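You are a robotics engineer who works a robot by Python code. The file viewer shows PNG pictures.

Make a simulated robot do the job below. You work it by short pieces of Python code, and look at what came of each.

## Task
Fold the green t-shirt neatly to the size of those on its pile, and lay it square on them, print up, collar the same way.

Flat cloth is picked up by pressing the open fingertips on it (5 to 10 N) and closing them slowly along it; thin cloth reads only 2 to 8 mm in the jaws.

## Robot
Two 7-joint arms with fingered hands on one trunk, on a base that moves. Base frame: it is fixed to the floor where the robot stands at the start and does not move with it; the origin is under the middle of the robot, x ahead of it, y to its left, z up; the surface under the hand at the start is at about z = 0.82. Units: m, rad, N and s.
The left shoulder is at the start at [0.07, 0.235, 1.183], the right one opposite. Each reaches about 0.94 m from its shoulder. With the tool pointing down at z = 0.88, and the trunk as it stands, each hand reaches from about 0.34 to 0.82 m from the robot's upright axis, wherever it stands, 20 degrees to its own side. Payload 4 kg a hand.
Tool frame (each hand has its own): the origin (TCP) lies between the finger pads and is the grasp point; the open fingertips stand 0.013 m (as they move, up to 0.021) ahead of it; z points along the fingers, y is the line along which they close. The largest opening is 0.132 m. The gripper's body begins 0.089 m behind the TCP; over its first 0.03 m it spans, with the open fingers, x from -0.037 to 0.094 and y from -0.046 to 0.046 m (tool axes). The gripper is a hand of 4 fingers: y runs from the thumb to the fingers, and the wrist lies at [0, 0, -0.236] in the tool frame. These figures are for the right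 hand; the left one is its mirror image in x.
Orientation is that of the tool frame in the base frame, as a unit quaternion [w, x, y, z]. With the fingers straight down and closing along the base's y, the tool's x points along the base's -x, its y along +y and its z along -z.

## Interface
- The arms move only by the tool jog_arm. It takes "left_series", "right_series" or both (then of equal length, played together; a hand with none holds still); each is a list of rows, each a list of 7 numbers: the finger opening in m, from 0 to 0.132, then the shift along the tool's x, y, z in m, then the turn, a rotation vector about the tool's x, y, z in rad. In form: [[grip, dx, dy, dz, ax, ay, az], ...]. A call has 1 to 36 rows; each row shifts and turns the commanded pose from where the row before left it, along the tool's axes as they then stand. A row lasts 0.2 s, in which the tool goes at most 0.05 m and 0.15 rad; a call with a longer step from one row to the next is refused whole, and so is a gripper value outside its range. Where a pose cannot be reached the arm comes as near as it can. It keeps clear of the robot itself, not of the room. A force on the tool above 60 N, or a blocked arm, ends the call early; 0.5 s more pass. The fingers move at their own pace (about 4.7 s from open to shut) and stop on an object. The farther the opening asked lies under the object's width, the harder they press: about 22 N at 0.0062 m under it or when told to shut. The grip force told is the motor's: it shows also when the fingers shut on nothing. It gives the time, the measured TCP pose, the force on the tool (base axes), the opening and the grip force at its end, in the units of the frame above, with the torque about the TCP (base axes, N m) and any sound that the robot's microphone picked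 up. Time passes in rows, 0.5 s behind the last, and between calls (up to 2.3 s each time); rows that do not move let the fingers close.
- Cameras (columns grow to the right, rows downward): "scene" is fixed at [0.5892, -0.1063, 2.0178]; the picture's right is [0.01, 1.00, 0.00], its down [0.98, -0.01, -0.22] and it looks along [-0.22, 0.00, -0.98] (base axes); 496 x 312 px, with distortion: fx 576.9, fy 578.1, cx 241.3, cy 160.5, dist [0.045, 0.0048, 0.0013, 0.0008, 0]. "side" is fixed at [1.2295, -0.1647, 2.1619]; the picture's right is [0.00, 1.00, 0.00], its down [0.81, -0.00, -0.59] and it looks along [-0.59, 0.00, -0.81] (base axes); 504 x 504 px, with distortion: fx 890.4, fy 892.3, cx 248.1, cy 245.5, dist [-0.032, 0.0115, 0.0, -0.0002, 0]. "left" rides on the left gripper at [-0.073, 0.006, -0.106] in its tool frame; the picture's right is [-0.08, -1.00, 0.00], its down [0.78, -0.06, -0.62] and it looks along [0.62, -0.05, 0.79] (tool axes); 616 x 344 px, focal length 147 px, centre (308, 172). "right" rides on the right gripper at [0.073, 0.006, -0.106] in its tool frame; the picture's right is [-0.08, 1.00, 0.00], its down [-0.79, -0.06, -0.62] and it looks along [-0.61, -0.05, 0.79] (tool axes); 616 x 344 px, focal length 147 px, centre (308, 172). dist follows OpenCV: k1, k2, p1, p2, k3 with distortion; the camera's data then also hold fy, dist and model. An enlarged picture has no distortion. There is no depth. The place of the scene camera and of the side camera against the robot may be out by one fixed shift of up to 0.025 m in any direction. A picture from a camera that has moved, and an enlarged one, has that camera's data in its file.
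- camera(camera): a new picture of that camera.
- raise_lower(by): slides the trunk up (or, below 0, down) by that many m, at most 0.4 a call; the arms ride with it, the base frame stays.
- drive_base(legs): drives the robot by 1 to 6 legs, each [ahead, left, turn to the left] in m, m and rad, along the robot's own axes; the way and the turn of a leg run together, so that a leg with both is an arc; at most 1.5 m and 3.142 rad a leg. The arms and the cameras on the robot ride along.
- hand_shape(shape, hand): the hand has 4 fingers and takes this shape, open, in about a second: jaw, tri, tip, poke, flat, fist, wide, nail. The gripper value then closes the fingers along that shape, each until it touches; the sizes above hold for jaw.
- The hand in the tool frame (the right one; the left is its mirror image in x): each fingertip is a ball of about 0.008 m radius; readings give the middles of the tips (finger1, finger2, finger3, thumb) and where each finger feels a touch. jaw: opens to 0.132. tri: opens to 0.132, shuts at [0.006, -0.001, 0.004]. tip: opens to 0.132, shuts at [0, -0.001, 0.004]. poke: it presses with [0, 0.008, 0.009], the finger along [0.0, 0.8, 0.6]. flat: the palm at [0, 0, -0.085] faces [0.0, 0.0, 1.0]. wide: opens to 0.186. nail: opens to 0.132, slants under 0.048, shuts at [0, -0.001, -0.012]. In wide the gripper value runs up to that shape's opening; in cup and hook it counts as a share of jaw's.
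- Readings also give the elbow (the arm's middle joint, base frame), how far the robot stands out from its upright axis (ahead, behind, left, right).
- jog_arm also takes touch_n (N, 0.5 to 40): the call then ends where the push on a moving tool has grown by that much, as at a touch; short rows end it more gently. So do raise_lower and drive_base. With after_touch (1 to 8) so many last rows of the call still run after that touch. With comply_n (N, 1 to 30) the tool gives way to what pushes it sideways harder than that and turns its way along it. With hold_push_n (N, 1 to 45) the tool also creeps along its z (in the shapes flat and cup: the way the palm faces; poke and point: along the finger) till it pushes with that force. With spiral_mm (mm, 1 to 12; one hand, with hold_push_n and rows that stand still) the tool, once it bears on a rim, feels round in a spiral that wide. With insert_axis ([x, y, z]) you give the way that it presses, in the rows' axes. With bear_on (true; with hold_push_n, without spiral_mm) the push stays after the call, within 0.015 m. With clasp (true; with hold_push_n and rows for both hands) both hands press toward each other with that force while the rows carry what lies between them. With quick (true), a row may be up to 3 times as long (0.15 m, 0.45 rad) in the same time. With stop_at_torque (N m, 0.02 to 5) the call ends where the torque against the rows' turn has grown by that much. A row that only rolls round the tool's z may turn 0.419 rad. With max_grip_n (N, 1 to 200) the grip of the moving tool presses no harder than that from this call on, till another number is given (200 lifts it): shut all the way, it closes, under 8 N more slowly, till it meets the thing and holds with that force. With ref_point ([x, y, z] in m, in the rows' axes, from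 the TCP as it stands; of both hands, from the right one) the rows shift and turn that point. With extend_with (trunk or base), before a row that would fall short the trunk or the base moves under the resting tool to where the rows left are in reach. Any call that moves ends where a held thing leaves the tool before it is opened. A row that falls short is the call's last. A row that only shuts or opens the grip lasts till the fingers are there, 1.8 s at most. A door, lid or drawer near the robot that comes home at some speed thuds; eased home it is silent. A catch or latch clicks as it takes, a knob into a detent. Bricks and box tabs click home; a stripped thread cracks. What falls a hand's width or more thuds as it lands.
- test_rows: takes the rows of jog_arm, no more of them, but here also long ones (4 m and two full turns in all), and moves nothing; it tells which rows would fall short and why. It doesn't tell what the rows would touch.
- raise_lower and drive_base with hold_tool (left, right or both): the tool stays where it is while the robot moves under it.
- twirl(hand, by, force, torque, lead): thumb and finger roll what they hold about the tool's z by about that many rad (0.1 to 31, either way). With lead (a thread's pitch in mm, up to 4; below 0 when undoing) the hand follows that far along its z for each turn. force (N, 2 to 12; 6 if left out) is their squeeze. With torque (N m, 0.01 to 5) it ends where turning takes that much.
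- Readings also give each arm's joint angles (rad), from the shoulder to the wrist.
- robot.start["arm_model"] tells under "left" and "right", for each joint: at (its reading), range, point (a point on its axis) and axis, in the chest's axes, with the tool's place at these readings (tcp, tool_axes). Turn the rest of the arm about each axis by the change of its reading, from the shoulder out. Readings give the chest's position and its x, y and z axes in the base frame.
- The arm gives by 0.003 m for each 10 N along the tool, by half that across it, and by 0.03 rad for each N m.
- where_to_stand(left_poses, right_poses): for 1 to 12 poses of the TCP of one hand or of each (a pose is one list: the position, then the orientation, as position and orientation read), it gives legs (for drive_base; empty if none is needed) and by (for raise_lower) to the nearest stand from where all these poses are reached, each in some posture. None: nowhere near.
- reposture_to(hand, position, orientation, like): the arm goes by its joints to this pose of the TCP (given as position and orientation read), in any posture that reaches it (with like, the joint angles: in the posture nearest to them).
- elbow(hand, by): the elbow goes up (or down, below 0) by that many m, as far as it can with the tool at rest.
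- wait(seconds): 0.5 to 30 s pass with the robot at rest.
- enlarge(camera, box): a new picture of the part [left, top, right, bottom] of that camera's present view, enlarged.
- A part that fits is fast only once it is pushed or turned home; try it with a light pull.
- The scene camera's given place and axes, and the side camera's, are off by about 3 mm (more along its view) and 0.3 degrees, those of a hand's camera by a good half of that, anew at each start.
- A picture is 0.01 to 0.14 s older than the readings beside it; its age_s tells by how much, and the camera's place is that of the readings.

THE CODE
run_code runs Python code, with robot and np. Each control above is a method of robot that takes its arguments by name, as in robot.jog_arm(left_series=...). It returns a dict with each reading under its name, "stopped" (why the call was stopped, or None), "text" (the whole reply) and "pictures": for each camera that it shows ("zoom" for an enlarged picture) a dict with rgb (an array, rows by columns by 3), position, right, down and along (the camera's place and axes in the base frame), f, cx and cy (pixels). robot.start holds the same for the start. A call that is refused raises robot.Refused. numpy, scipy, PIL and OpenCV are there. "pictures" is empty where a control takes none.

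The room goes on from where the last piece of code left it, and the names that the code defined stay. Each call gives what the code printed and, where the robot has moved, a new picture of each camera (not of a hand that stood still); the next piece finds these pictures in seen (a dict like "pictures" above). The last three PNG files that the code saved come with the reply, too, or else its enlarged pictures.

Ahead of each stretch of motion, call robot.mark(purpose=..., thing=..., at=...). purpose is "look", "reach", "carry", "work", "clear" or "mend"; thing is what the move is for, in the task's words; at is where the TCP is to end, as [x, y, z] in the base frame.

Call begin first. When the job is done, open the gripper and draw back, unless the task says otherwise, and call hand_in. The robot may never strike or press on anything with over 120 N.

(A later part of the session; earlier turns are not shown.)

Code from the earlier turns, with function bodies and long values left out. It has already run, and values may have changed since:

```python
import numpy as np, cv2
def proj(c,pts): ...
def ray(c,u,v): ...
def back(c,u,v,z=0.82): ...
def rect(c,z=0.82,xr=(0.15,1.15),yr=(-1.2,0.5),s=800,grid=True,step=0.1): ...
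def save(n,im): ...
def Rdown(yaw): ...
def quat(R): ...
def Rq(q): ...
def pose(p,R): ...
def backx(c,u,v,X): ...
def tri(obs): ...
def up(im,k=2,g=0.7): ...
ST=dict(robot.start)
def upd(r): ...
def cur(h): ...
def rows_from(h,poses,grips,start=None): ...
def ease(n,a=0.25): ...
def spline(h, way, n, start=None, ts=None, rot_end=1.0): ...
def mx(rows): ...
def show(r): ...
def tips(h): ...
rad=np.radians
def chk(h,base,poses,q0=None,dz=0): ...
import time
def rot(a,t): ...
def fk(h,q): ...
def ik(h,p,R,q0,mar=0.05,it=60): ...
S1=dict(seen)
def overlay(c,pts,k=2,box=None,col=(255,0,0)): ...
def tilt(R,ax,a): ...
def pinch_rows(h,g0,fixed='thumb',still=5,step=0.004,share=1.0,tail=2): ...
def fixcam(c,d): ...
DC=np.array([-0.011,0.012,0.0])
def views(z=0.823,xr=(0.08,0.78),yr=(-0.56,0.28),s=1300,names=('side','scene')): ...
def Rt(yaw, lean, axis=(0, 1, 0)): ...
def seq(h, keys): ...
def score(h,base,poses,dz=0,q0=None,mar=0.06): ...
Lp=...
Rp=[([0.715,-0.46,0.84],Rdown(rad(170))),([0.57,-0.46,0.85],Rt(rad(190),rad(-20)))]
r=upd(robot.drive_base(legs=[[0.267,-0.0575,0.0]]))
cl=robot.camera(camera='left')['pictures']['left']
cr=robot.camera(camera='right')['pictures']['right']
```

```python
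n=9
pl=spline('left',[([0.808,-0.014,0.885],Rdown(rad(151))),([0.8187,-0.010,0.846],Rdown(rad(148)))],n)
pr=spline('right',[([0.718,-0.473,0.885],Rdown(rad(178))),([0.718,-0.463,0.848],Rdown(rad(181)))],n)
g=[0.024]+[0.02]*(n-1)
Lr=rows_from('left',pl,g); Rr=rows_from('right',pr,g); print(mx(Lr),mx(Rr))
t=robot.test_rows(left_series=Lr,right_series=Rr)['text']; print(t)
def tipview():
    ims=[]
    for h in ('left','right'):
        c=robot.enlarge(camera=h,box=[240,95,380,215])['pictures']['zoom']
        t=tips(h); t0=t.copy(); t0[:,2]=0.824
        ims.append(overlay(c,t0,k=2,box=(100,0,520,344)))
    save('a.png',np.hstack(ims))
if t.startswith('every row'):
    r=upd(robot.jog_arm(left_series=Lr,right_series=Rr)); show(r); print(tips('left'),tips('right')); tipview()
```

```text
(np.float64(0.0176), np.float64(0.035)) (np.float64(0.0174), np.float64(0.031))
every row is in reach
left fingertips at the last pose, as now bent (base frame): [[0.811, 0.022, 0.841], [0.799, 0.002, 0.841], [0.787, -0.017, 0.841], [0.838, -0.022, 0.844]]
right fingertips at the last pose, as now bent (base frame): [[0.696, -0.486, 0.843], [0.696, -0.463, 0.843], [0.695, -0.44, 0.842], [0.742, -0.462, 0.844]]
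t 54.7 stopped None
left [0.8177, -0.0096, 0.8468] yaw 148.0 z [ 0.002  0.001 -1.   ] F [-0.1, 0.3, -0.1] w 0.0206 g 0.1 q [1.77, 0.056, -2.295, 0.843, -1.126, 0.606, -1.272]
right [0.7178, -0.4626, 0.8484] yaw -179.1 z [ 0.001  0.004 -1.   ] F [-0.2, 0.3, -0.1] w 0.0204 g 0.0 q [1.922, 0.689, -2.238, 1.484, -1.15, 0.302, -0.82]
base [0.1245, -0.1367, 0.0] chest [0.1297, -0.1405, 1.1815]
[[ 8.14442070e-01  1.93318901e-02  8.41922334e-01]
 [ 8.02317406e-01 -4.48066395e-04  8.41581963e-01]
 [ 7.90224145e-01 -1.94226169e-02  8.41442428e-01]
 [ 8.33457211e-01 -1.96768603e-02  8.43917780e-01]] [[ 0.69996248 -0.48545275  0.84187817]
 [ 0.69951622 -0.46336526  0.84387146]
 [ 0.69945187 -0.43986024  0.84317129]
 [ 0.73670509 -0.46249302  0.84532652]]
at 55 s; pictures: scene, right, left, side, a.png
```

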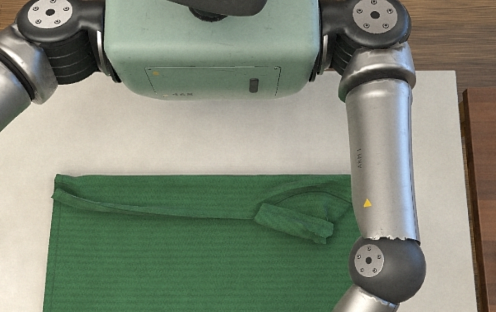

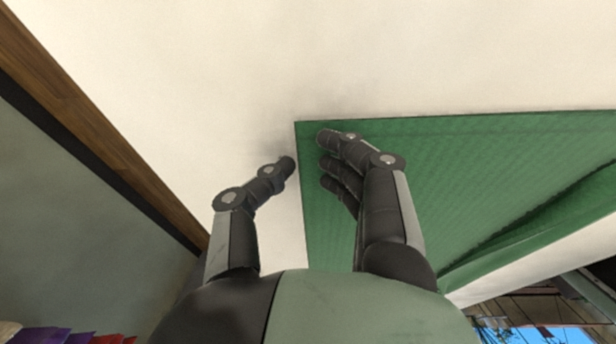

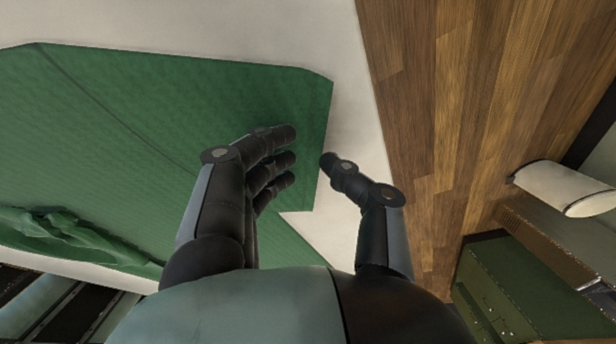

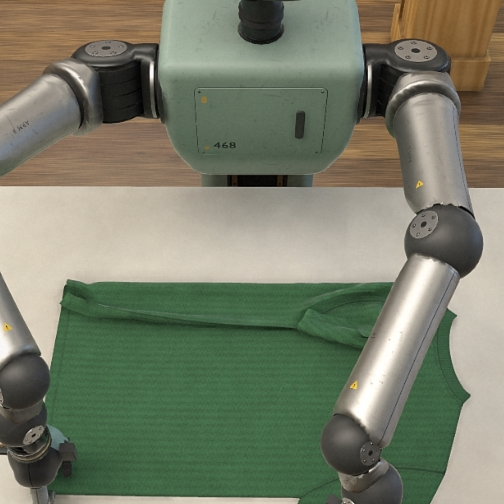

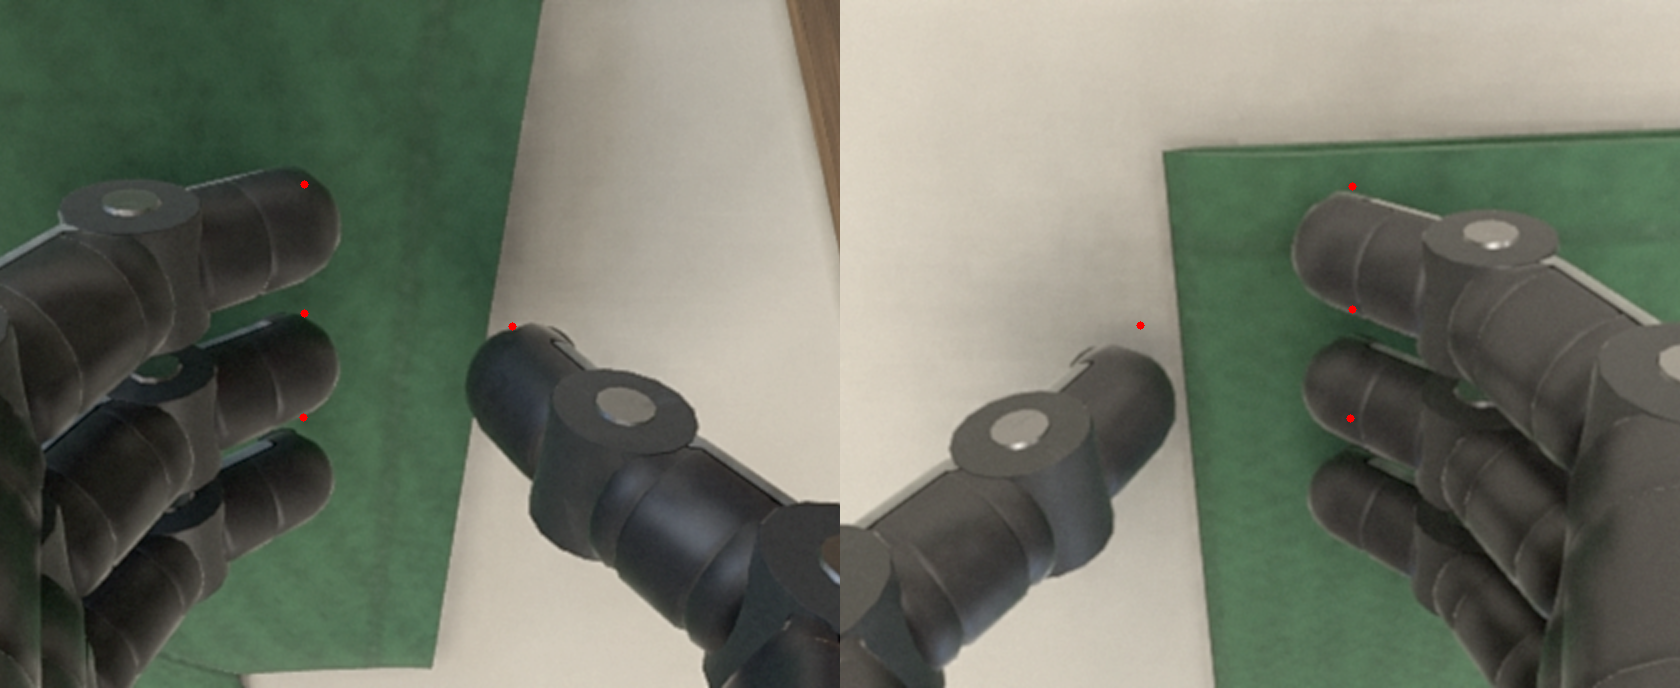

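```python
ser={}
for h,sh,z in (('left',0.004,0.839),('right',0.006,0.842)):
    p,R=cur(h); y=R[:,1].copy(); y[2]=0; p1=p+y*sh; p1[2]=z; R1=tilt(R,0,-0.09)
    ser[h+'_series']=seq(h,[(p1,R1,0.02,3),(p1,R1,0.02,5),(p1,R1,0.0,5),(p1,R1,0.0,2)])
robot.mark(purpose='reach',thing='green t-shirt, pinch far sleeve and far hem corner',at=[0.814,-0.008,0.835])
r=upd(robot.jog_arm(hold_push_n=6,**ser)); show(r); print(r['left_fingertips'],r['right_fingertips'])
tipview(); views(names=('side',))
```

```text
t 59.2 stopped None
left [0.8146, -0.0077, 0.8325] yaw 148.0 z [-0.076  0.051 -0.996] F [1.0, -0.9, 7.3] w 0.0015 g 21.6 q [1.691, -0.108, -2.517, 0.586, -1.148, 0.859, -1.34]
right [0.7117, -0.4626, 0.8398] yaw -179.1 z [-0.09  -0.001 -0.996] F [0.1, 0.8, 5.0] w 0.0017 g 21.6 q [1.885, 0.621, -2.255, 1.377, -1.197, 0.398, -0.869]
base [0.1245, -0.1367, 0.0] chest [0.1287, -0.1406, 1.1817]
[[-0.023, -0.0025, 0.0014], [-0.0003, 0.0123, 0.0056], [0.0232, -0.0001, 0.0007], [-0.0002, -0.0036, 0.0002]] [[0.0233, -0.0018, -0.0001], [-0.0004, 0.0116, 0.0048], [-0.0232, 0.001, 0.0023], [0.0006, -0.0056, 0.0009]]
at 59 s; pictures: scene, right, left, side, a.png, v_side.png
```

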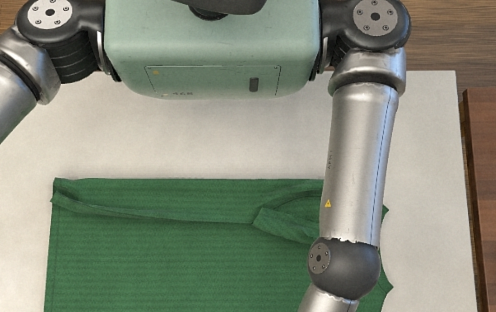

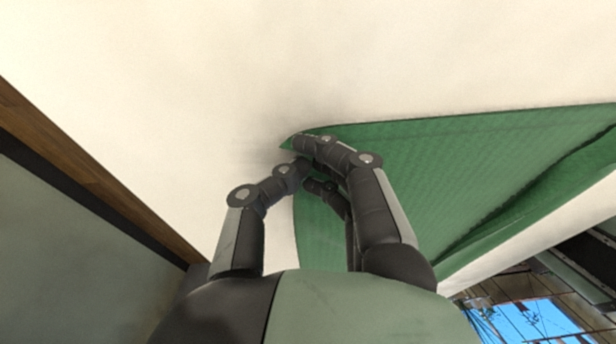

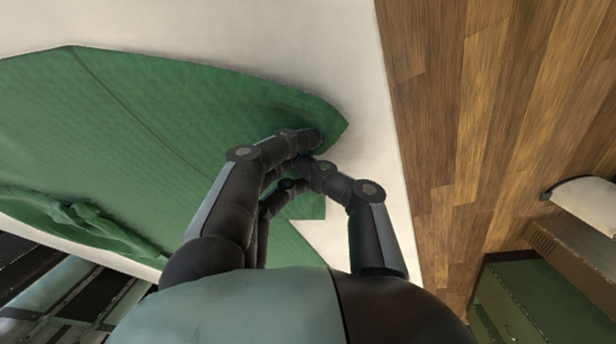

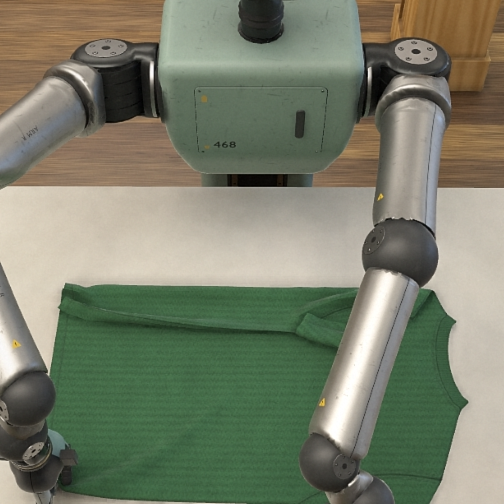

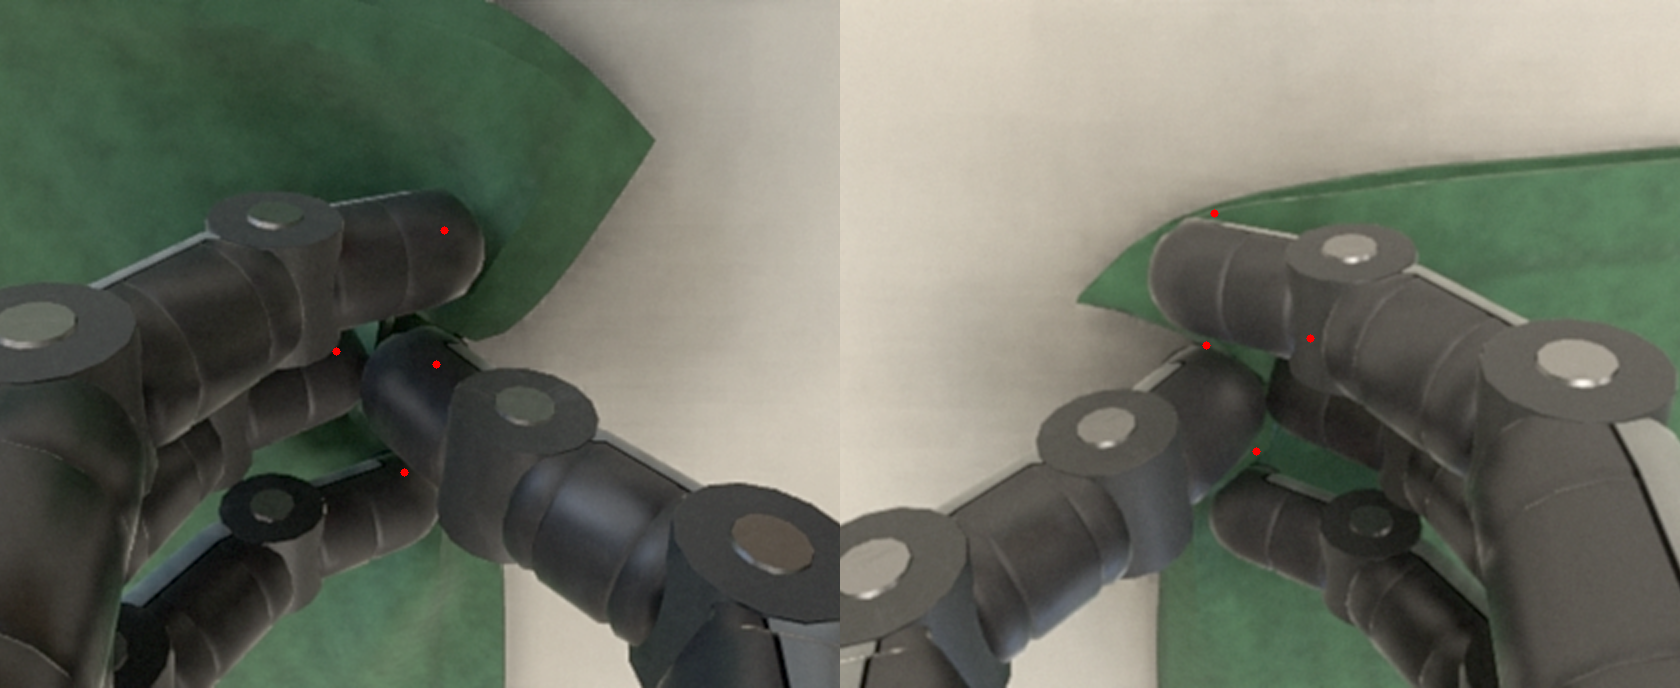

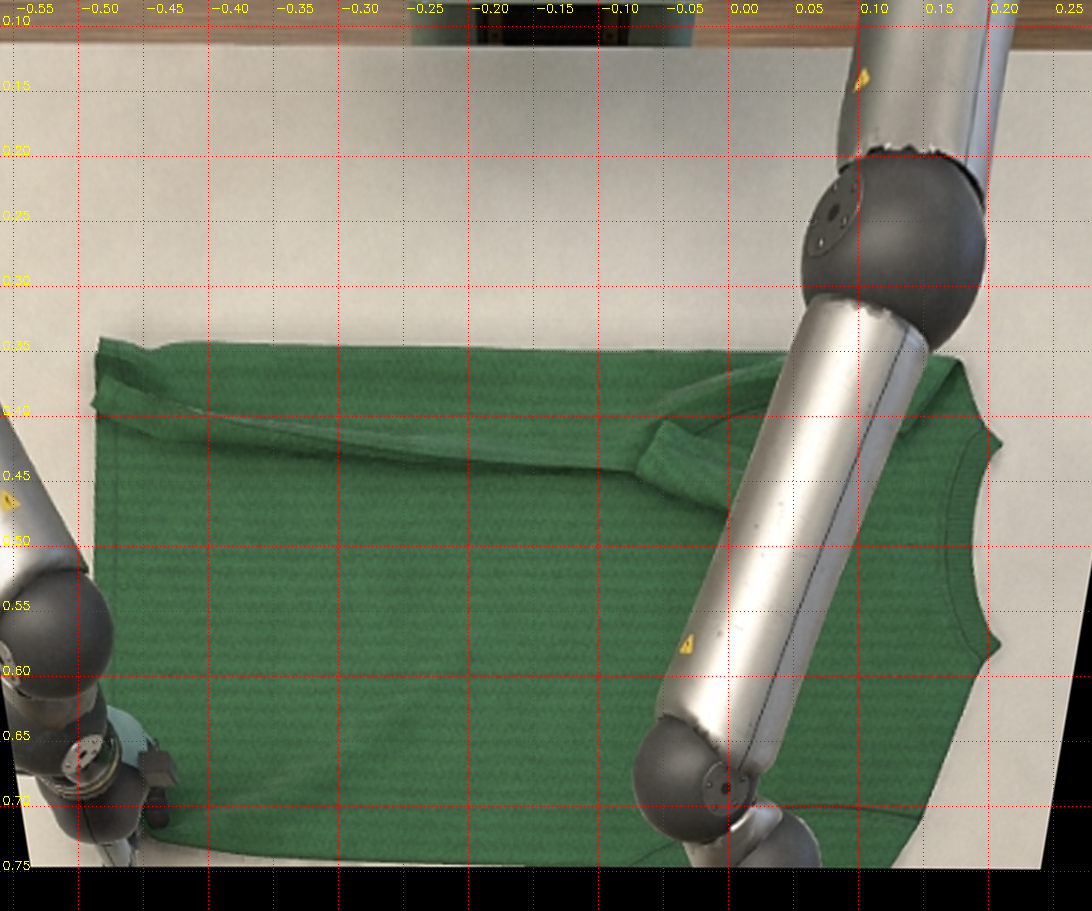

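```python
n=11
pl=spline('left',[([0.748,-0.004,0.918],Rt(rad(163),rad(0))),([0.66,-0.001,0.975],Rt(rad(178),rad(-2)))],n)
pr=spline('right',[([0.692,-0.464,0.868],Rt(rad(181),0)),([0.652,-0.465,0.889],Rt(rad(181),rad(-6)))],n)
Lr=rows_from('left',pl,[0]*n); Rr=rows_from('right',pr,[0]*n); print(mx(Lr),mx(Rr))
robot.mark(purpose='work',thing='green t-shirt, fold the far side in',at=[0.505,0.0,0.85])
r=upd(robot.jog_arm(left_series=Lr,right_series=Rr)); show(r)
views(names=('side',))
```

```text
(np.float64(0.026), np.float64(0.066)) (np.float64(0.01), np.float64(0.025))
t 62.7 stopped None
left [0.6584, -0.0002, 0.9706] yaw 177.8 z [ 0.038 -0.002 -0.999] F [0.0, 0.1, -0.4] w 0.0 g 22.1 q [2.142, 0.475, -2.056, 1.808, -1.236, 0.401, -0.319]
right [0.6516, -0.4649, 0.8861] yaw -178.9 z [ 0.1    0.002 -0.995] F [0.1, 0.2, -0.2] w 0.0 g 22.1 q [2.063, 0.925, -2.204, 1.887, -1.199, 0.124, -0.681]
base [0.1245, -0.1367, 0.0] chest [0.1289, -0.1404, 1.1841]
at 63 s; pictures: scene, right, left, side, v_side.png
```

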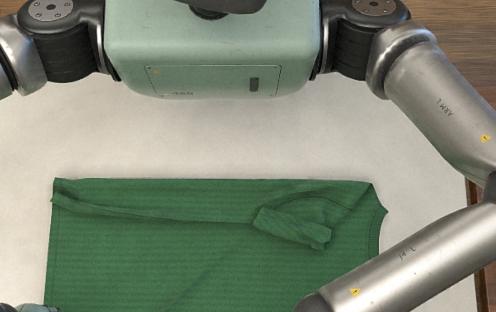

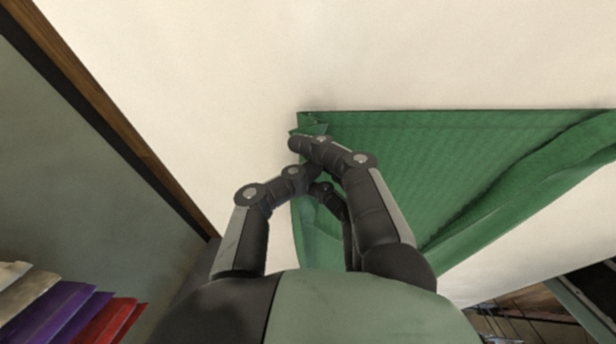

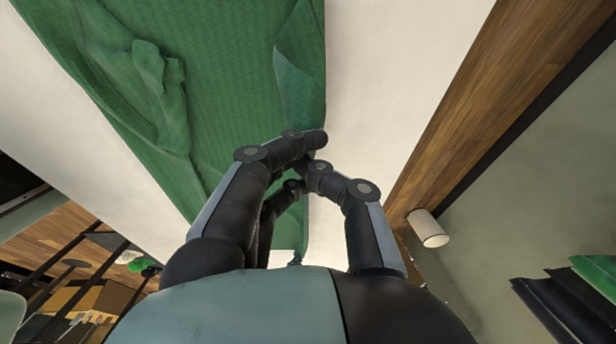

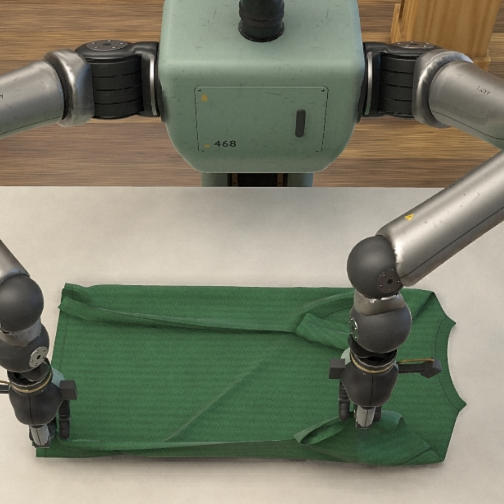

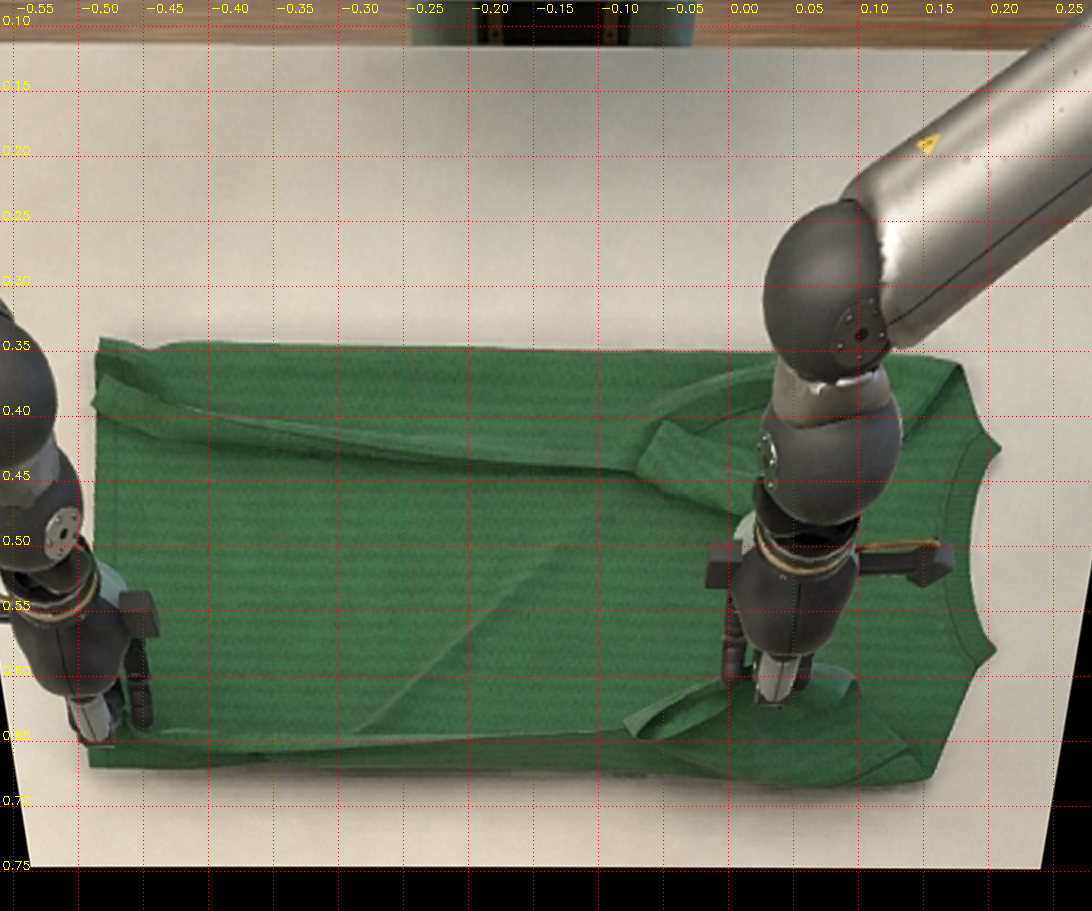

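```python
n=11
pl=spline('left',[([0.575,0.003,0.945],Rt(rad(192),rad(-4))),([0.502,0.004,0.872],Rt(rad(203),rad(-6)))],n)
pr=spline('right',[([0.612,-0.465,0.887],Rt(rad(181),rad(-13))),([0.58,-0.465,0.865],Rt(rad(181),rad(-20)))],n)
Lr=rows_from('left',pl,[0]*n); Rr=rows_from('right',pr,[0]*n); print(mx(Lr),mx(Rr))
t=robot.test_rows(left_series=Lr,right_series=Rr)['text']; print(t)
if t.startswith('every row'):
    r=upd(robot.jog_arm(left_series=Lr,right_series=Rr)); show(r)
    views(names=('side',))
```

```text
(np.float64(0.0251), np.float64(0.061)) (np.float64(0.0098), np.float64(0.03))
every row is in reach
left fingertips at the last pose, as now bent (base frame): [[0.5, 0.027, 0.872], [0.491, -0.002, 0.864], [0.517, -0.016, 0.874], [0.499, 0.002, 0.873]]
right fingertips at the last pose, as now bent (base frame): [[0.586, -0.489, 0.867], [0.57, -0.466, 0.852], [0.583, -0.443, 0.865], [0.575, -0.466, 0.866]]
t 65.6 stopped None
left [0.5024, 0.0027, 0.8723] yaw -156.8 z [ 0.103 -0.001 -0.995] F [0.3, 0.1, -0.3] w 0.0 g 22.5 q [1.995, 0.581, -2.044, 2.41, -1.178, -0.031, 0.593]
right [0.5799, -0.4656, 0.8649] yaw -179.0 z [ 0.344 -0.001 -0.939] F [-0.2, 0.4, 0.0] w 0.0 g 21.5 q [2.039, 1.246, -2.189, 2.327, -1.162, -0.314, -0.583]
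base [0.1245, -0.1367, 0.0] chest [0.1276, -0.1405, 1.1828]
at 66 s; pictures: scene, right, left, side, v_side.png
```

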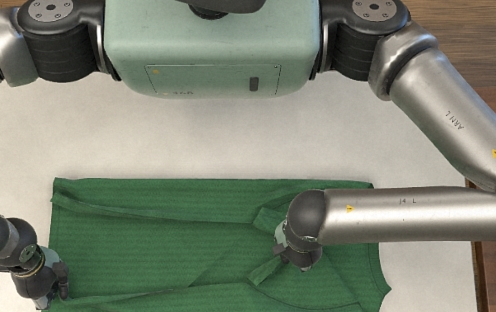

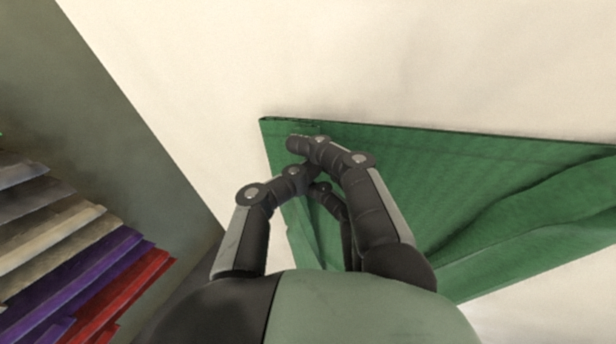

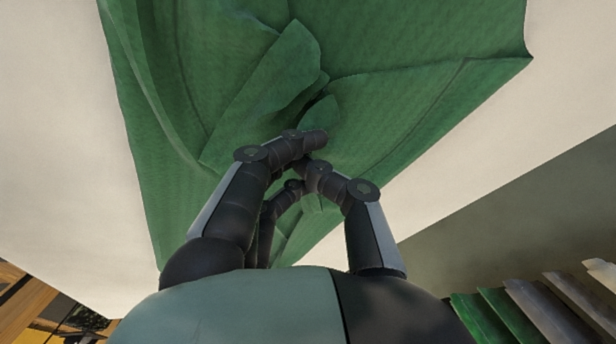

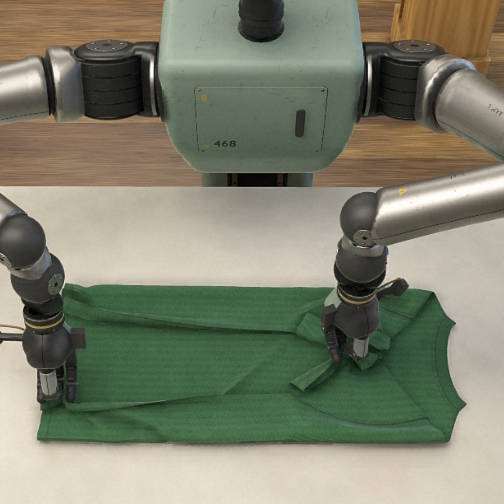

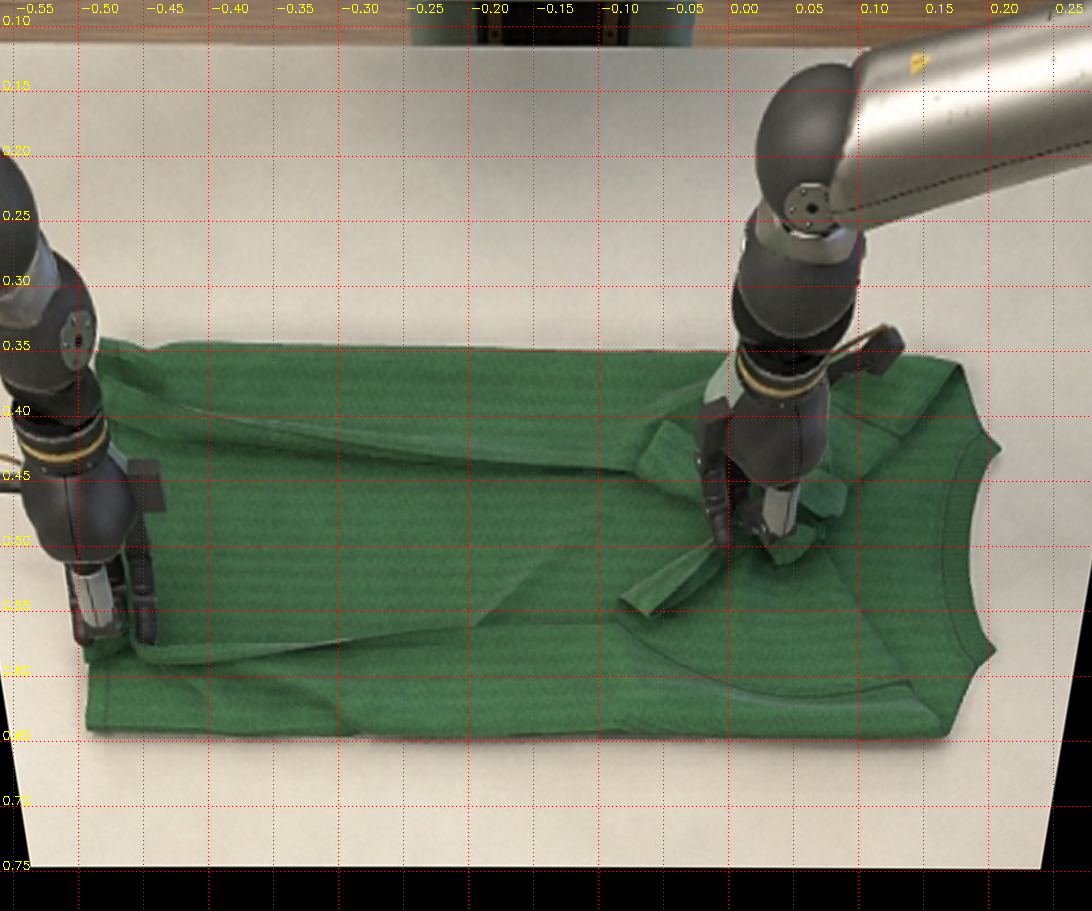

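```python
RL=Rt(rad(204),rad(-4)); RR=Rt(rad(181),rad(-20))
Lr=seq('left',[([0.487,0.004,0.857],RL,0,4),([0.478,0.0,0.862],RL,0.024,5),([0.474,0.0,0.885],Rt(rad(204),0),0.024,2),([0.49,0.0,0.95],Rt(rad(195),0),0.024,4)])
Rr=seq('right',[([0.558,-0.466,0.852],RR,0,4),([0.546,-0.466,0.857],RR,0.024,5),([0.53,-0.466,0.88],Rt(rad(181),rad(-14)),0.024,2),([0.51,-0.466,0.95],Rt(rad(181),0),0.024,4)])
print(mx(Lr),mx(Rr))
t=robot.test_rows(left_series=Lr,right_series=Rr)['text']; print(t)
if t.startswith('every row'):
    robot.mark(purpose='clear',thing='green t-shirt, far flap',at=[0.49,0.0,0.95])
    r=upd(robot.jog_arm(left_series=Lr,right_series=Rr)); show(r)
    views(xr=(0.25,0.75),s=1400)
    zl=robot.enlarge(camera='left',box=[100,0,500,270])['pictures']['zoom']
    save('a.png',up(zl['rgb'],2))
```

```text
(np.float64(0.0167), np.float64(0.039)) (np.float64(0.0182), np.float64(0.061))
every row is in reach
left fingertips at the last pose, as now bent (base frame): [[0.49, 0.025, 0.949], [0.477, -0.003, 0.942], [0.502, -0.02, 0.949], [0.486, 0.0, 0.95]]
right fingertips at the last pose, as now bent (base frame): [[0.518, -0.489, 0.95], [0.497, -0.466, 0.942], [0.515, -0.443, 0.949], [0.505, -0.466, 0.952]]
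t 69.3 stopped None
left [0.4894, 0.0003, 0.9494] yaw -164.9 z [-0.001 -0.002 -1.   ] F [0.0, 0.1, -0.2] w 0.0235 g 0.0 q [2.164, 0.628, -1.927, 2.402, -1.225, 0.323, 0.44]
right [0.51, -0.4663, 0.9499] yaw -179.2 z [-0.001  0.001 -1.   ] F [0.0, 0.0, -0.3] w 0.0237 g 0.1 q [2.351, 1.157, -2.19, 2.321, -1.454, 0.286, -0.499]
base [0.1245, -0.1367, 0.0] chest [0.1275, -0.1406, 1.1832]
at 69 s; pictures: scene, right, left, side, v_side.png, v_scene.png, a.png
```

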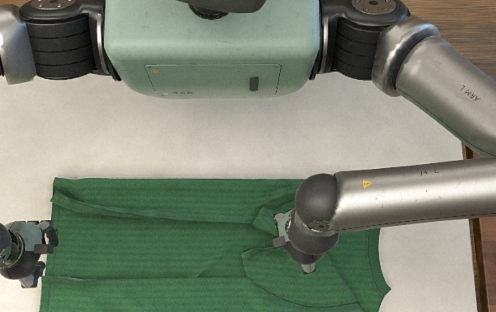

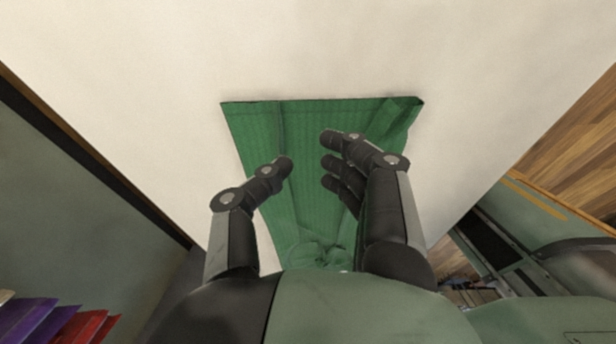

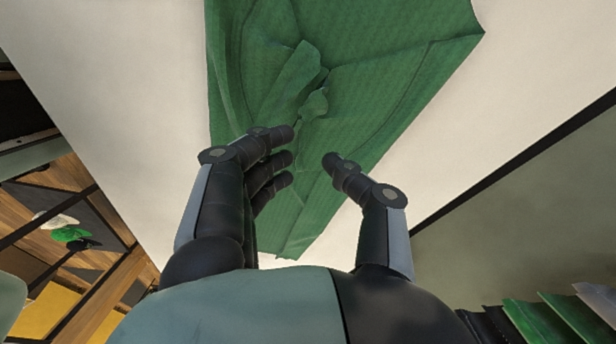

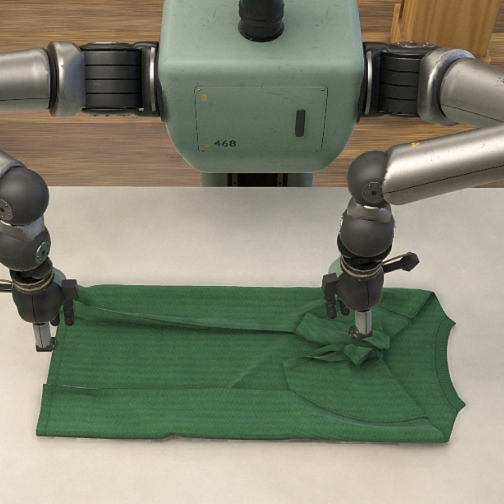

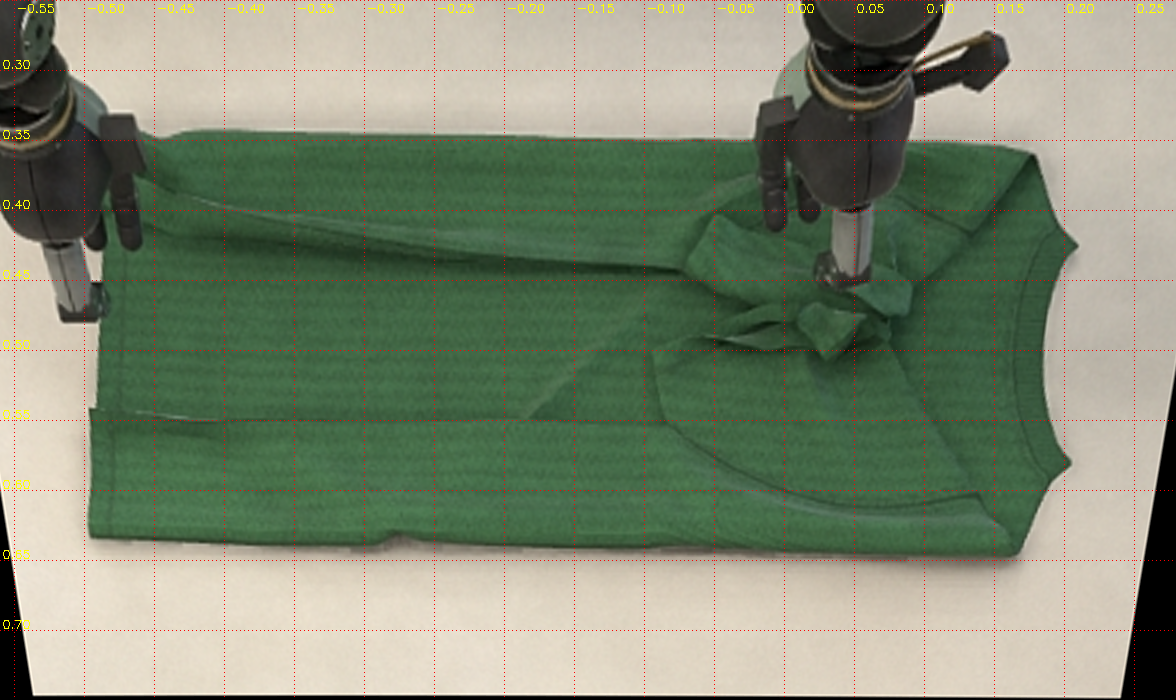

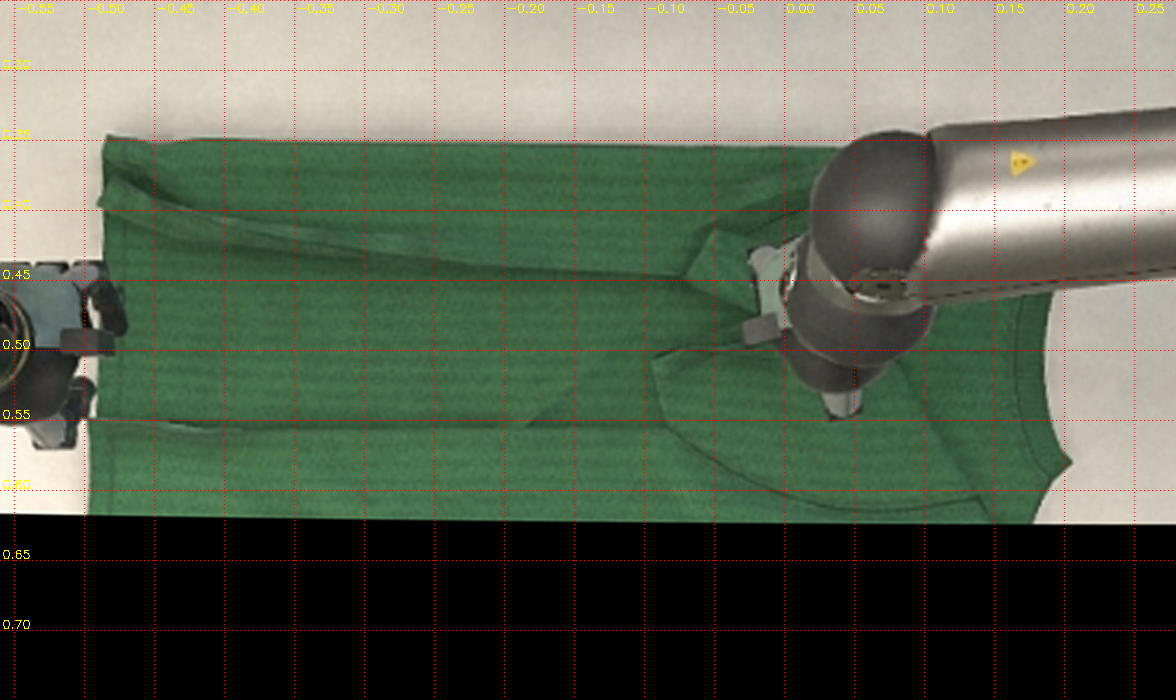

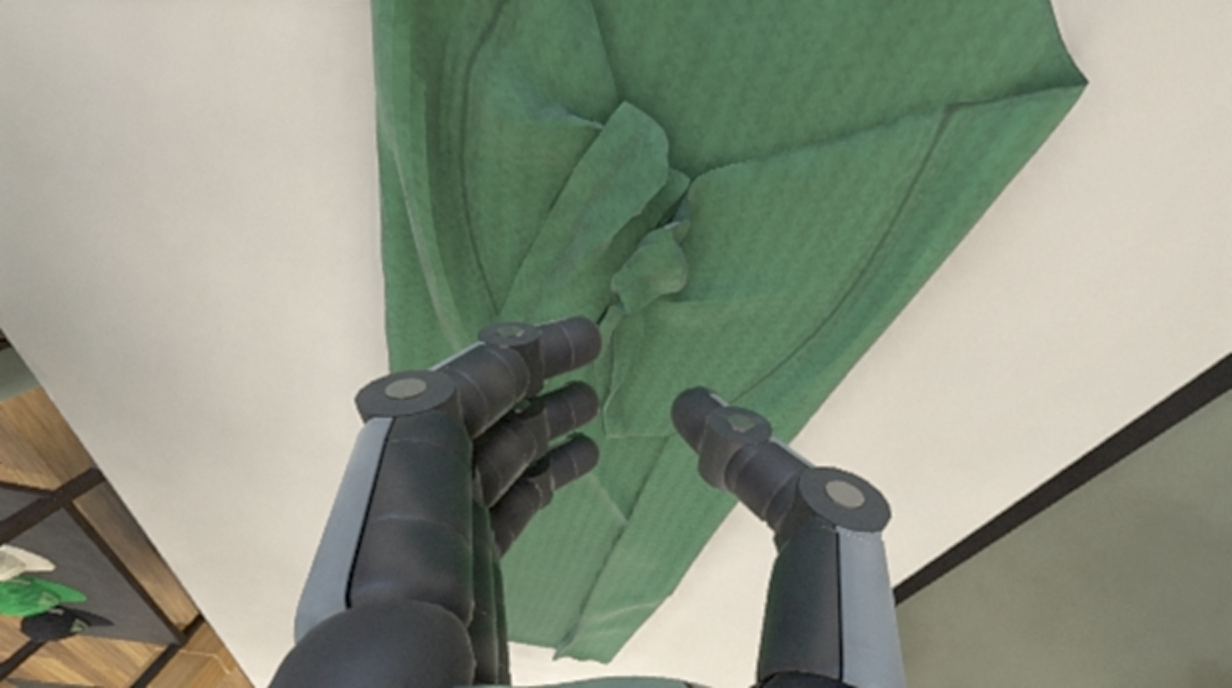

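```python
SEEDS=[[2.1,0.6,-2.2,2,-1.0,0.2,0],[2.0,-0.2,-1.9,1.4,-1.2,0.7,0],[1.9,0.1,-2.4,1.0,-1.0,0.7,0]]
def ikm(h,p,R,mar=0.06,seeds=SEEDS):
    yaw=np.arctan2(R[1,1],R[0,1])%(2*np.pi); best=None
    for s in seeds:
        s=list(s); s[6]=np.clip((yaw-3.25) if h=='left' else -(((yaw+0.6)%(2*np.pi)-0.6)-2.6),-2.8,2.8)
        q,e,a=ik(h,p,R,s,mar=mar,it=45)
        if best is None or e+0.1*a<best[1]: best=(q,e+0.1*a)
        if best[1]<0.002: break
    return best
t0=time.time()
for h,yaw,z in (('left',90,0.84),('right',90,0.84),('left',270,0.84),('right',270,0.84)):
    print(h,yaw,z,' y from -0.45 to 0.45 step 0.05')
    for x in np.arange(0.3,0.76,0.075):
        print('%.2f'%x,''.join('#' if ikm(h,np.array([x,y,z-1.183]),Rdown(rad(yaw)))[1]<0.002 else '.' for y in np.arange(-0.45,0.46,0.05)))
print(time.time()-t0)
c=S1['scene']; cc=fixcam(c,DC)
for z in (0.15,0.25,0.35): print(z,[np.round(back(cc,u,v,z)[:2]-[-0.142,-0.0775],3).tolist() for u,v in ((167,68),(325,68),(168,38),(324,38),(205,5))])
```

```text
left 90 0.84  y from -0.45 to 0.45 step 0.05
0.30 ......######......#
0.38 ......#############
0.45 ......#############
0.53 ......#############
0.60 ........###########
0.68 .........##########
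0.75 ...................
right 90 0.84  y from -0.45 to 0.45 step 0.05
0.30 ##.....######......
0.38 #############......
0.45 #############......
0.53 #############......
0.60 ############.......
0.68 ##########.........
0.75 ...................
left 270 0.84  y from -0.45 to 0.45 step 0.05
0.30 ......######......#
0.38 ......#############
0.45 ......#############
0.53 ......#############
0.60 ........###########
0.68 .........##########
0.75 ...................
right 270 0.84  y from -0.45 to 0.45 step 0.05
0.30 ##.....######......
0.38 #############......
0.45 #############......
0.53 #############......
0.60 ############.......
0.68 ##########.........
0.75 ...................
9.053399324417114
0.15 [[-0.019, -0.265], [-0.014, 0.277], [-0.129, -0.264], [-0.124, 0.277], [-0.252, -0.136]]
0.25 [[0.021, -0.252], [0.025, 0.261], [-0.083, -0.251], [-0.079, 0.262], [-0.2, -0.13]]
0.35 [[0.06, -0.239], [0.065, 0.245], [-0.038, -0.237], [-0.034, 0.246], [-0.148, -0.123]]
at 69 s; pictures: none, as the robot has not moved
```

```python
def Bm(h): c,s=np.cos(h),np.sin(h); return np.array([[c,-s,0],[s,c,0],[0,0,1]])
def ikw(h,base,p,R,dz=0,mar=0.08):
    B=Bm(base[2]); return ikm(h,B.T@(np.array(p,float)-[base[0],base[1],1.183+dz])-[0.002,-0.004,0],B.T@R,mar=mar)
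def Ry(yaw,lean): return Rt(yaw,-lean,axis=(1,0,0))   # + lean: body toward +y
t0=time.time()
ds=np.arange(-0.2,0.46,0.03)
print(np.round(ds,2))
for hd,bx in ((0,0.04),(15,0.04),(15,0.08),(25,0.04),(25,0.08),(35,0.06)):
    a=''.join('#' if max(ikw('left',(bx,-d,rad(hd)),[0.378,0,0.836],Ry(rad(100),rad(-5)))[1],ikw('right',(bx,-d,rad(hd)),[0.602,-0.008,0.84],Ry(rad(100),rad(-5)))[1])<0.002 else '.' for d in ds)
    b=''.join('#' if max(ikw('left',(bx,-d,rad(hd)),[0.39,0,0.855],Ry(rad(90),rad(15)))[1],ikw('right',(bx,-d,rad(hd)),[0.614,-0.01,0.855],Ry(rad(90),rad(15)))[1])<0.002 else '.' for d in ds)
    print(hd,bx,'pinch',a,'end',b)
print(time.time()-t0)
```

```text
[-0.2  -0.17 -0.14 -0.11 -0.08 -0.05 -0.02  0.01  0.04  0.07  0.1   0.13
  0.16  0.19  0.22  0.25  0.28  0.31  0.34  0.37  0.4   0.43  0.46]
0 0.04 pinch ..###########.......... end ########...............
15 0.04 pinch .....############...... end .###########...........
15 0.08 pinch .....############...... end .############..........
25 0.04 pinch .......############.... end ...############........
25 0.08 pinch .......#############... end ...#############.......
35 0.06 pinch .........#############. end .....############......
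6.059168100357056
at 69 s; pictures: none, as the robot has not moved
```

```python
def leg_to(x,y,h):
    bx,by,bh=ST['robot x, y, heading']; th=h-bh; d=Bm(bh+th/2)[:2,:2].T@np.array([x-bx,y-by]); k=np.sinc(th/2/np.pi)
    return [float(d[0]/k),float(d[1]/k),float(th)]
for d in (0.06,0.09,0.12):
    b=(0.045,-0.471-d,rad(35))
    for h,p in (('left',[0.378,-0.468,0.836]),('right',[0.602,-0.476,0.84])):
        q,e=ikw(h,b,p,Ry(rad(98),rad(-5))); print(d,h,np.round(q,2),round(e,4))
lg=leg_to(0.045,-0.565,rad(35)); print(lg)
robot.mark(purpose='reach',thing='green t-shirt, both hem corners',at=[0.602,-0.476,0.84])
r=upd(robot.drive_base(legs=[lg])); show(r)
views(xr=(0.25,0.75),s=1400)
```

```text
0.06 left [ 1.73 -0.32 -1.79  1.77 -1.36  0.09 -1.53] 0.0002
0.06 right [ 2.01  0.87 -2.28  1.98 -1.04  0.11  1.52] 0.0
0.09 left [ 1.9  -0.29 -1.93  1.85 -1.14  0.18 -1.5 ] 0.0
0.09 right [ 1.99  0.78 -2.27  1.92 -1.02  0.13  1.56] 0.0
0.12 left [ 1.91 -0.21 -1.96  1.89 -1.13  0.17 -1.54] 0.0
0.12 right [ 1.97  0.69 -2.26  1.86 -1.    0.16  1.6 ] 0.0
[-0.20782911708302934, -0.3906159604182138, 0.6108652381980153]
t 72.6 stopped None
left [0.2632, -0.2444, 0.9489] yaw -130.2 z [-0.001 -0.002 -1.   ] F [-0.1, -0.2, -0.2] w 0.0235 g 0.0 q [2.162, 0.628, -1.927, 2.402, -1.225, 0.321, 0.44]
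right [0.5455, -0.6165, 0.9498] yaw -144.6 z [-0.002  0.001 -1.   ] F [-0.1, -0.1, -0.2] w 0.0237 g 0.0 q [2.351, 1.157, -2.19, 2.321, -1.452, 0.284, -0.497]
base [0.0403, -0.5669, 0.604] chest [0.0459, -0.5659, 1.1834]
at 73 s; pictures: scene, right, left, side, v_side.png, v_scene.png
```

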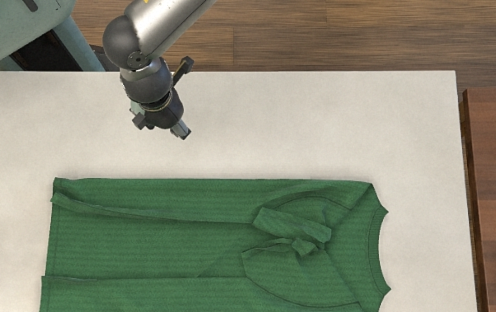

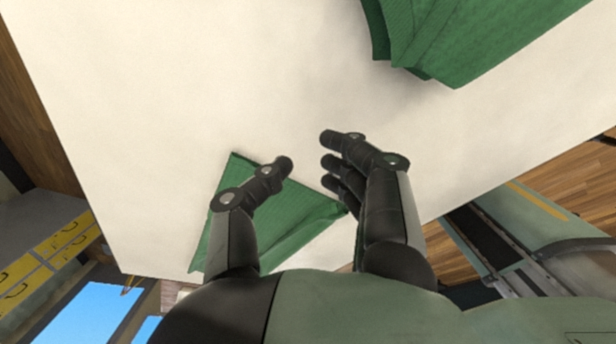

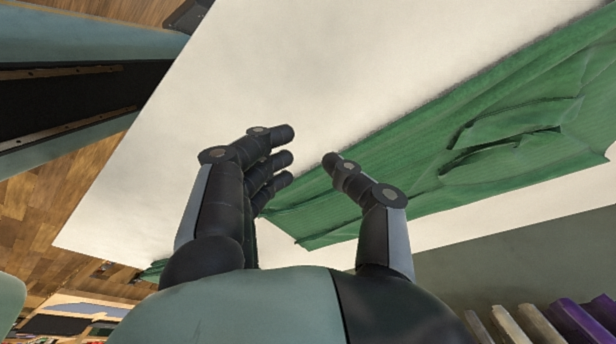

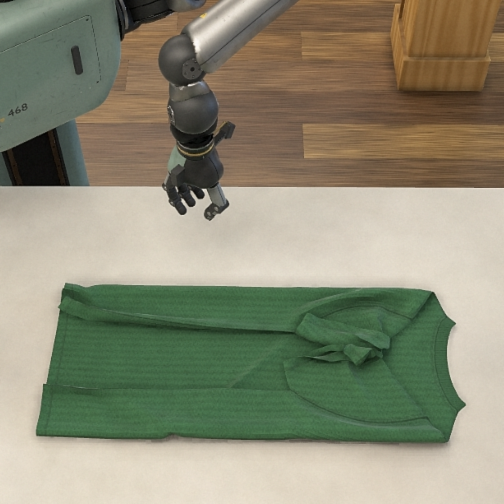

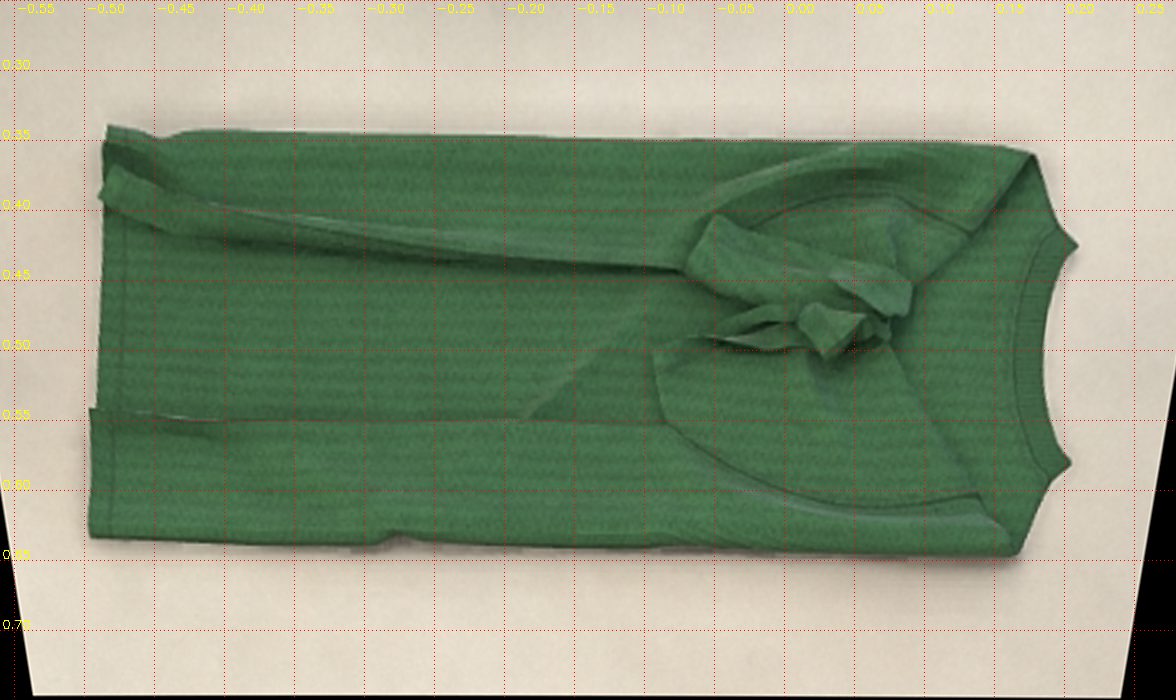

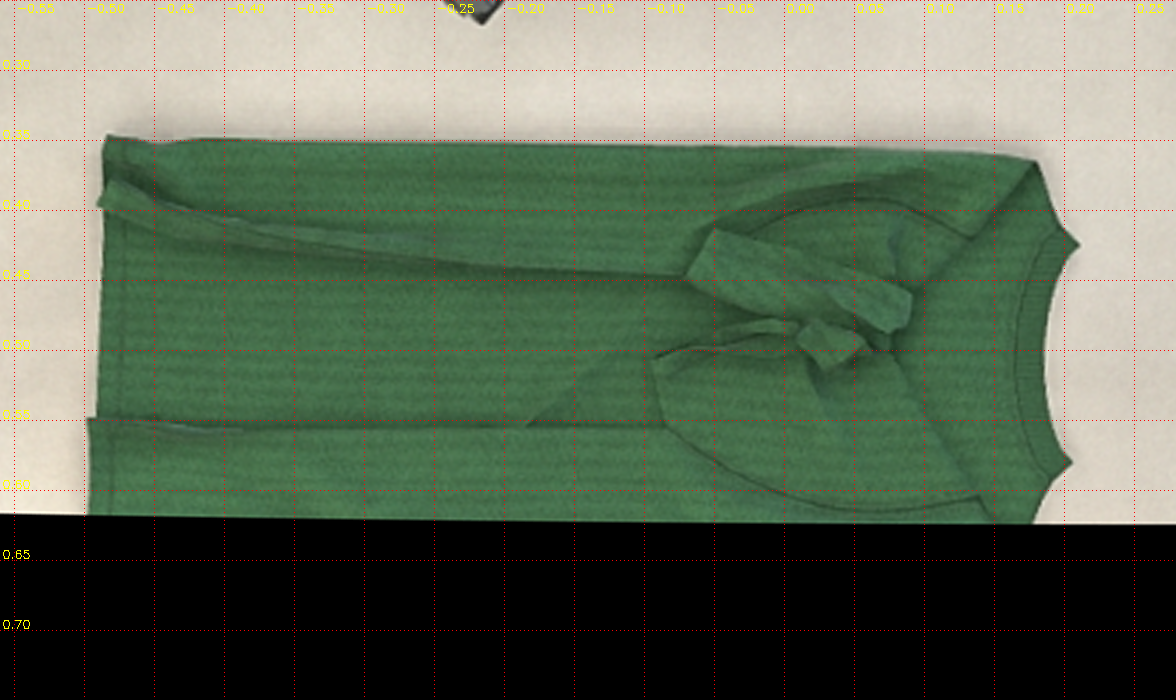

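```python
z6=robot.enlarge(camera='right',box=[340,0,520,100])['pictures']['zoom']
z7=robot.enlarge(camera='left',box=[120,245,200,300])['pictures']['zoom']
z8=robot.enlarge(camera='left',box=[380,60,616,220])['pictures']['zoom']
save('a.png',up(z6['rgb'],2)); save('b.png',up(z7['rgb'],2)); save('c.png',up(z8['rgb'],2))
```

```text
at 73 s; pictures: a.png, b.png, c.png
```

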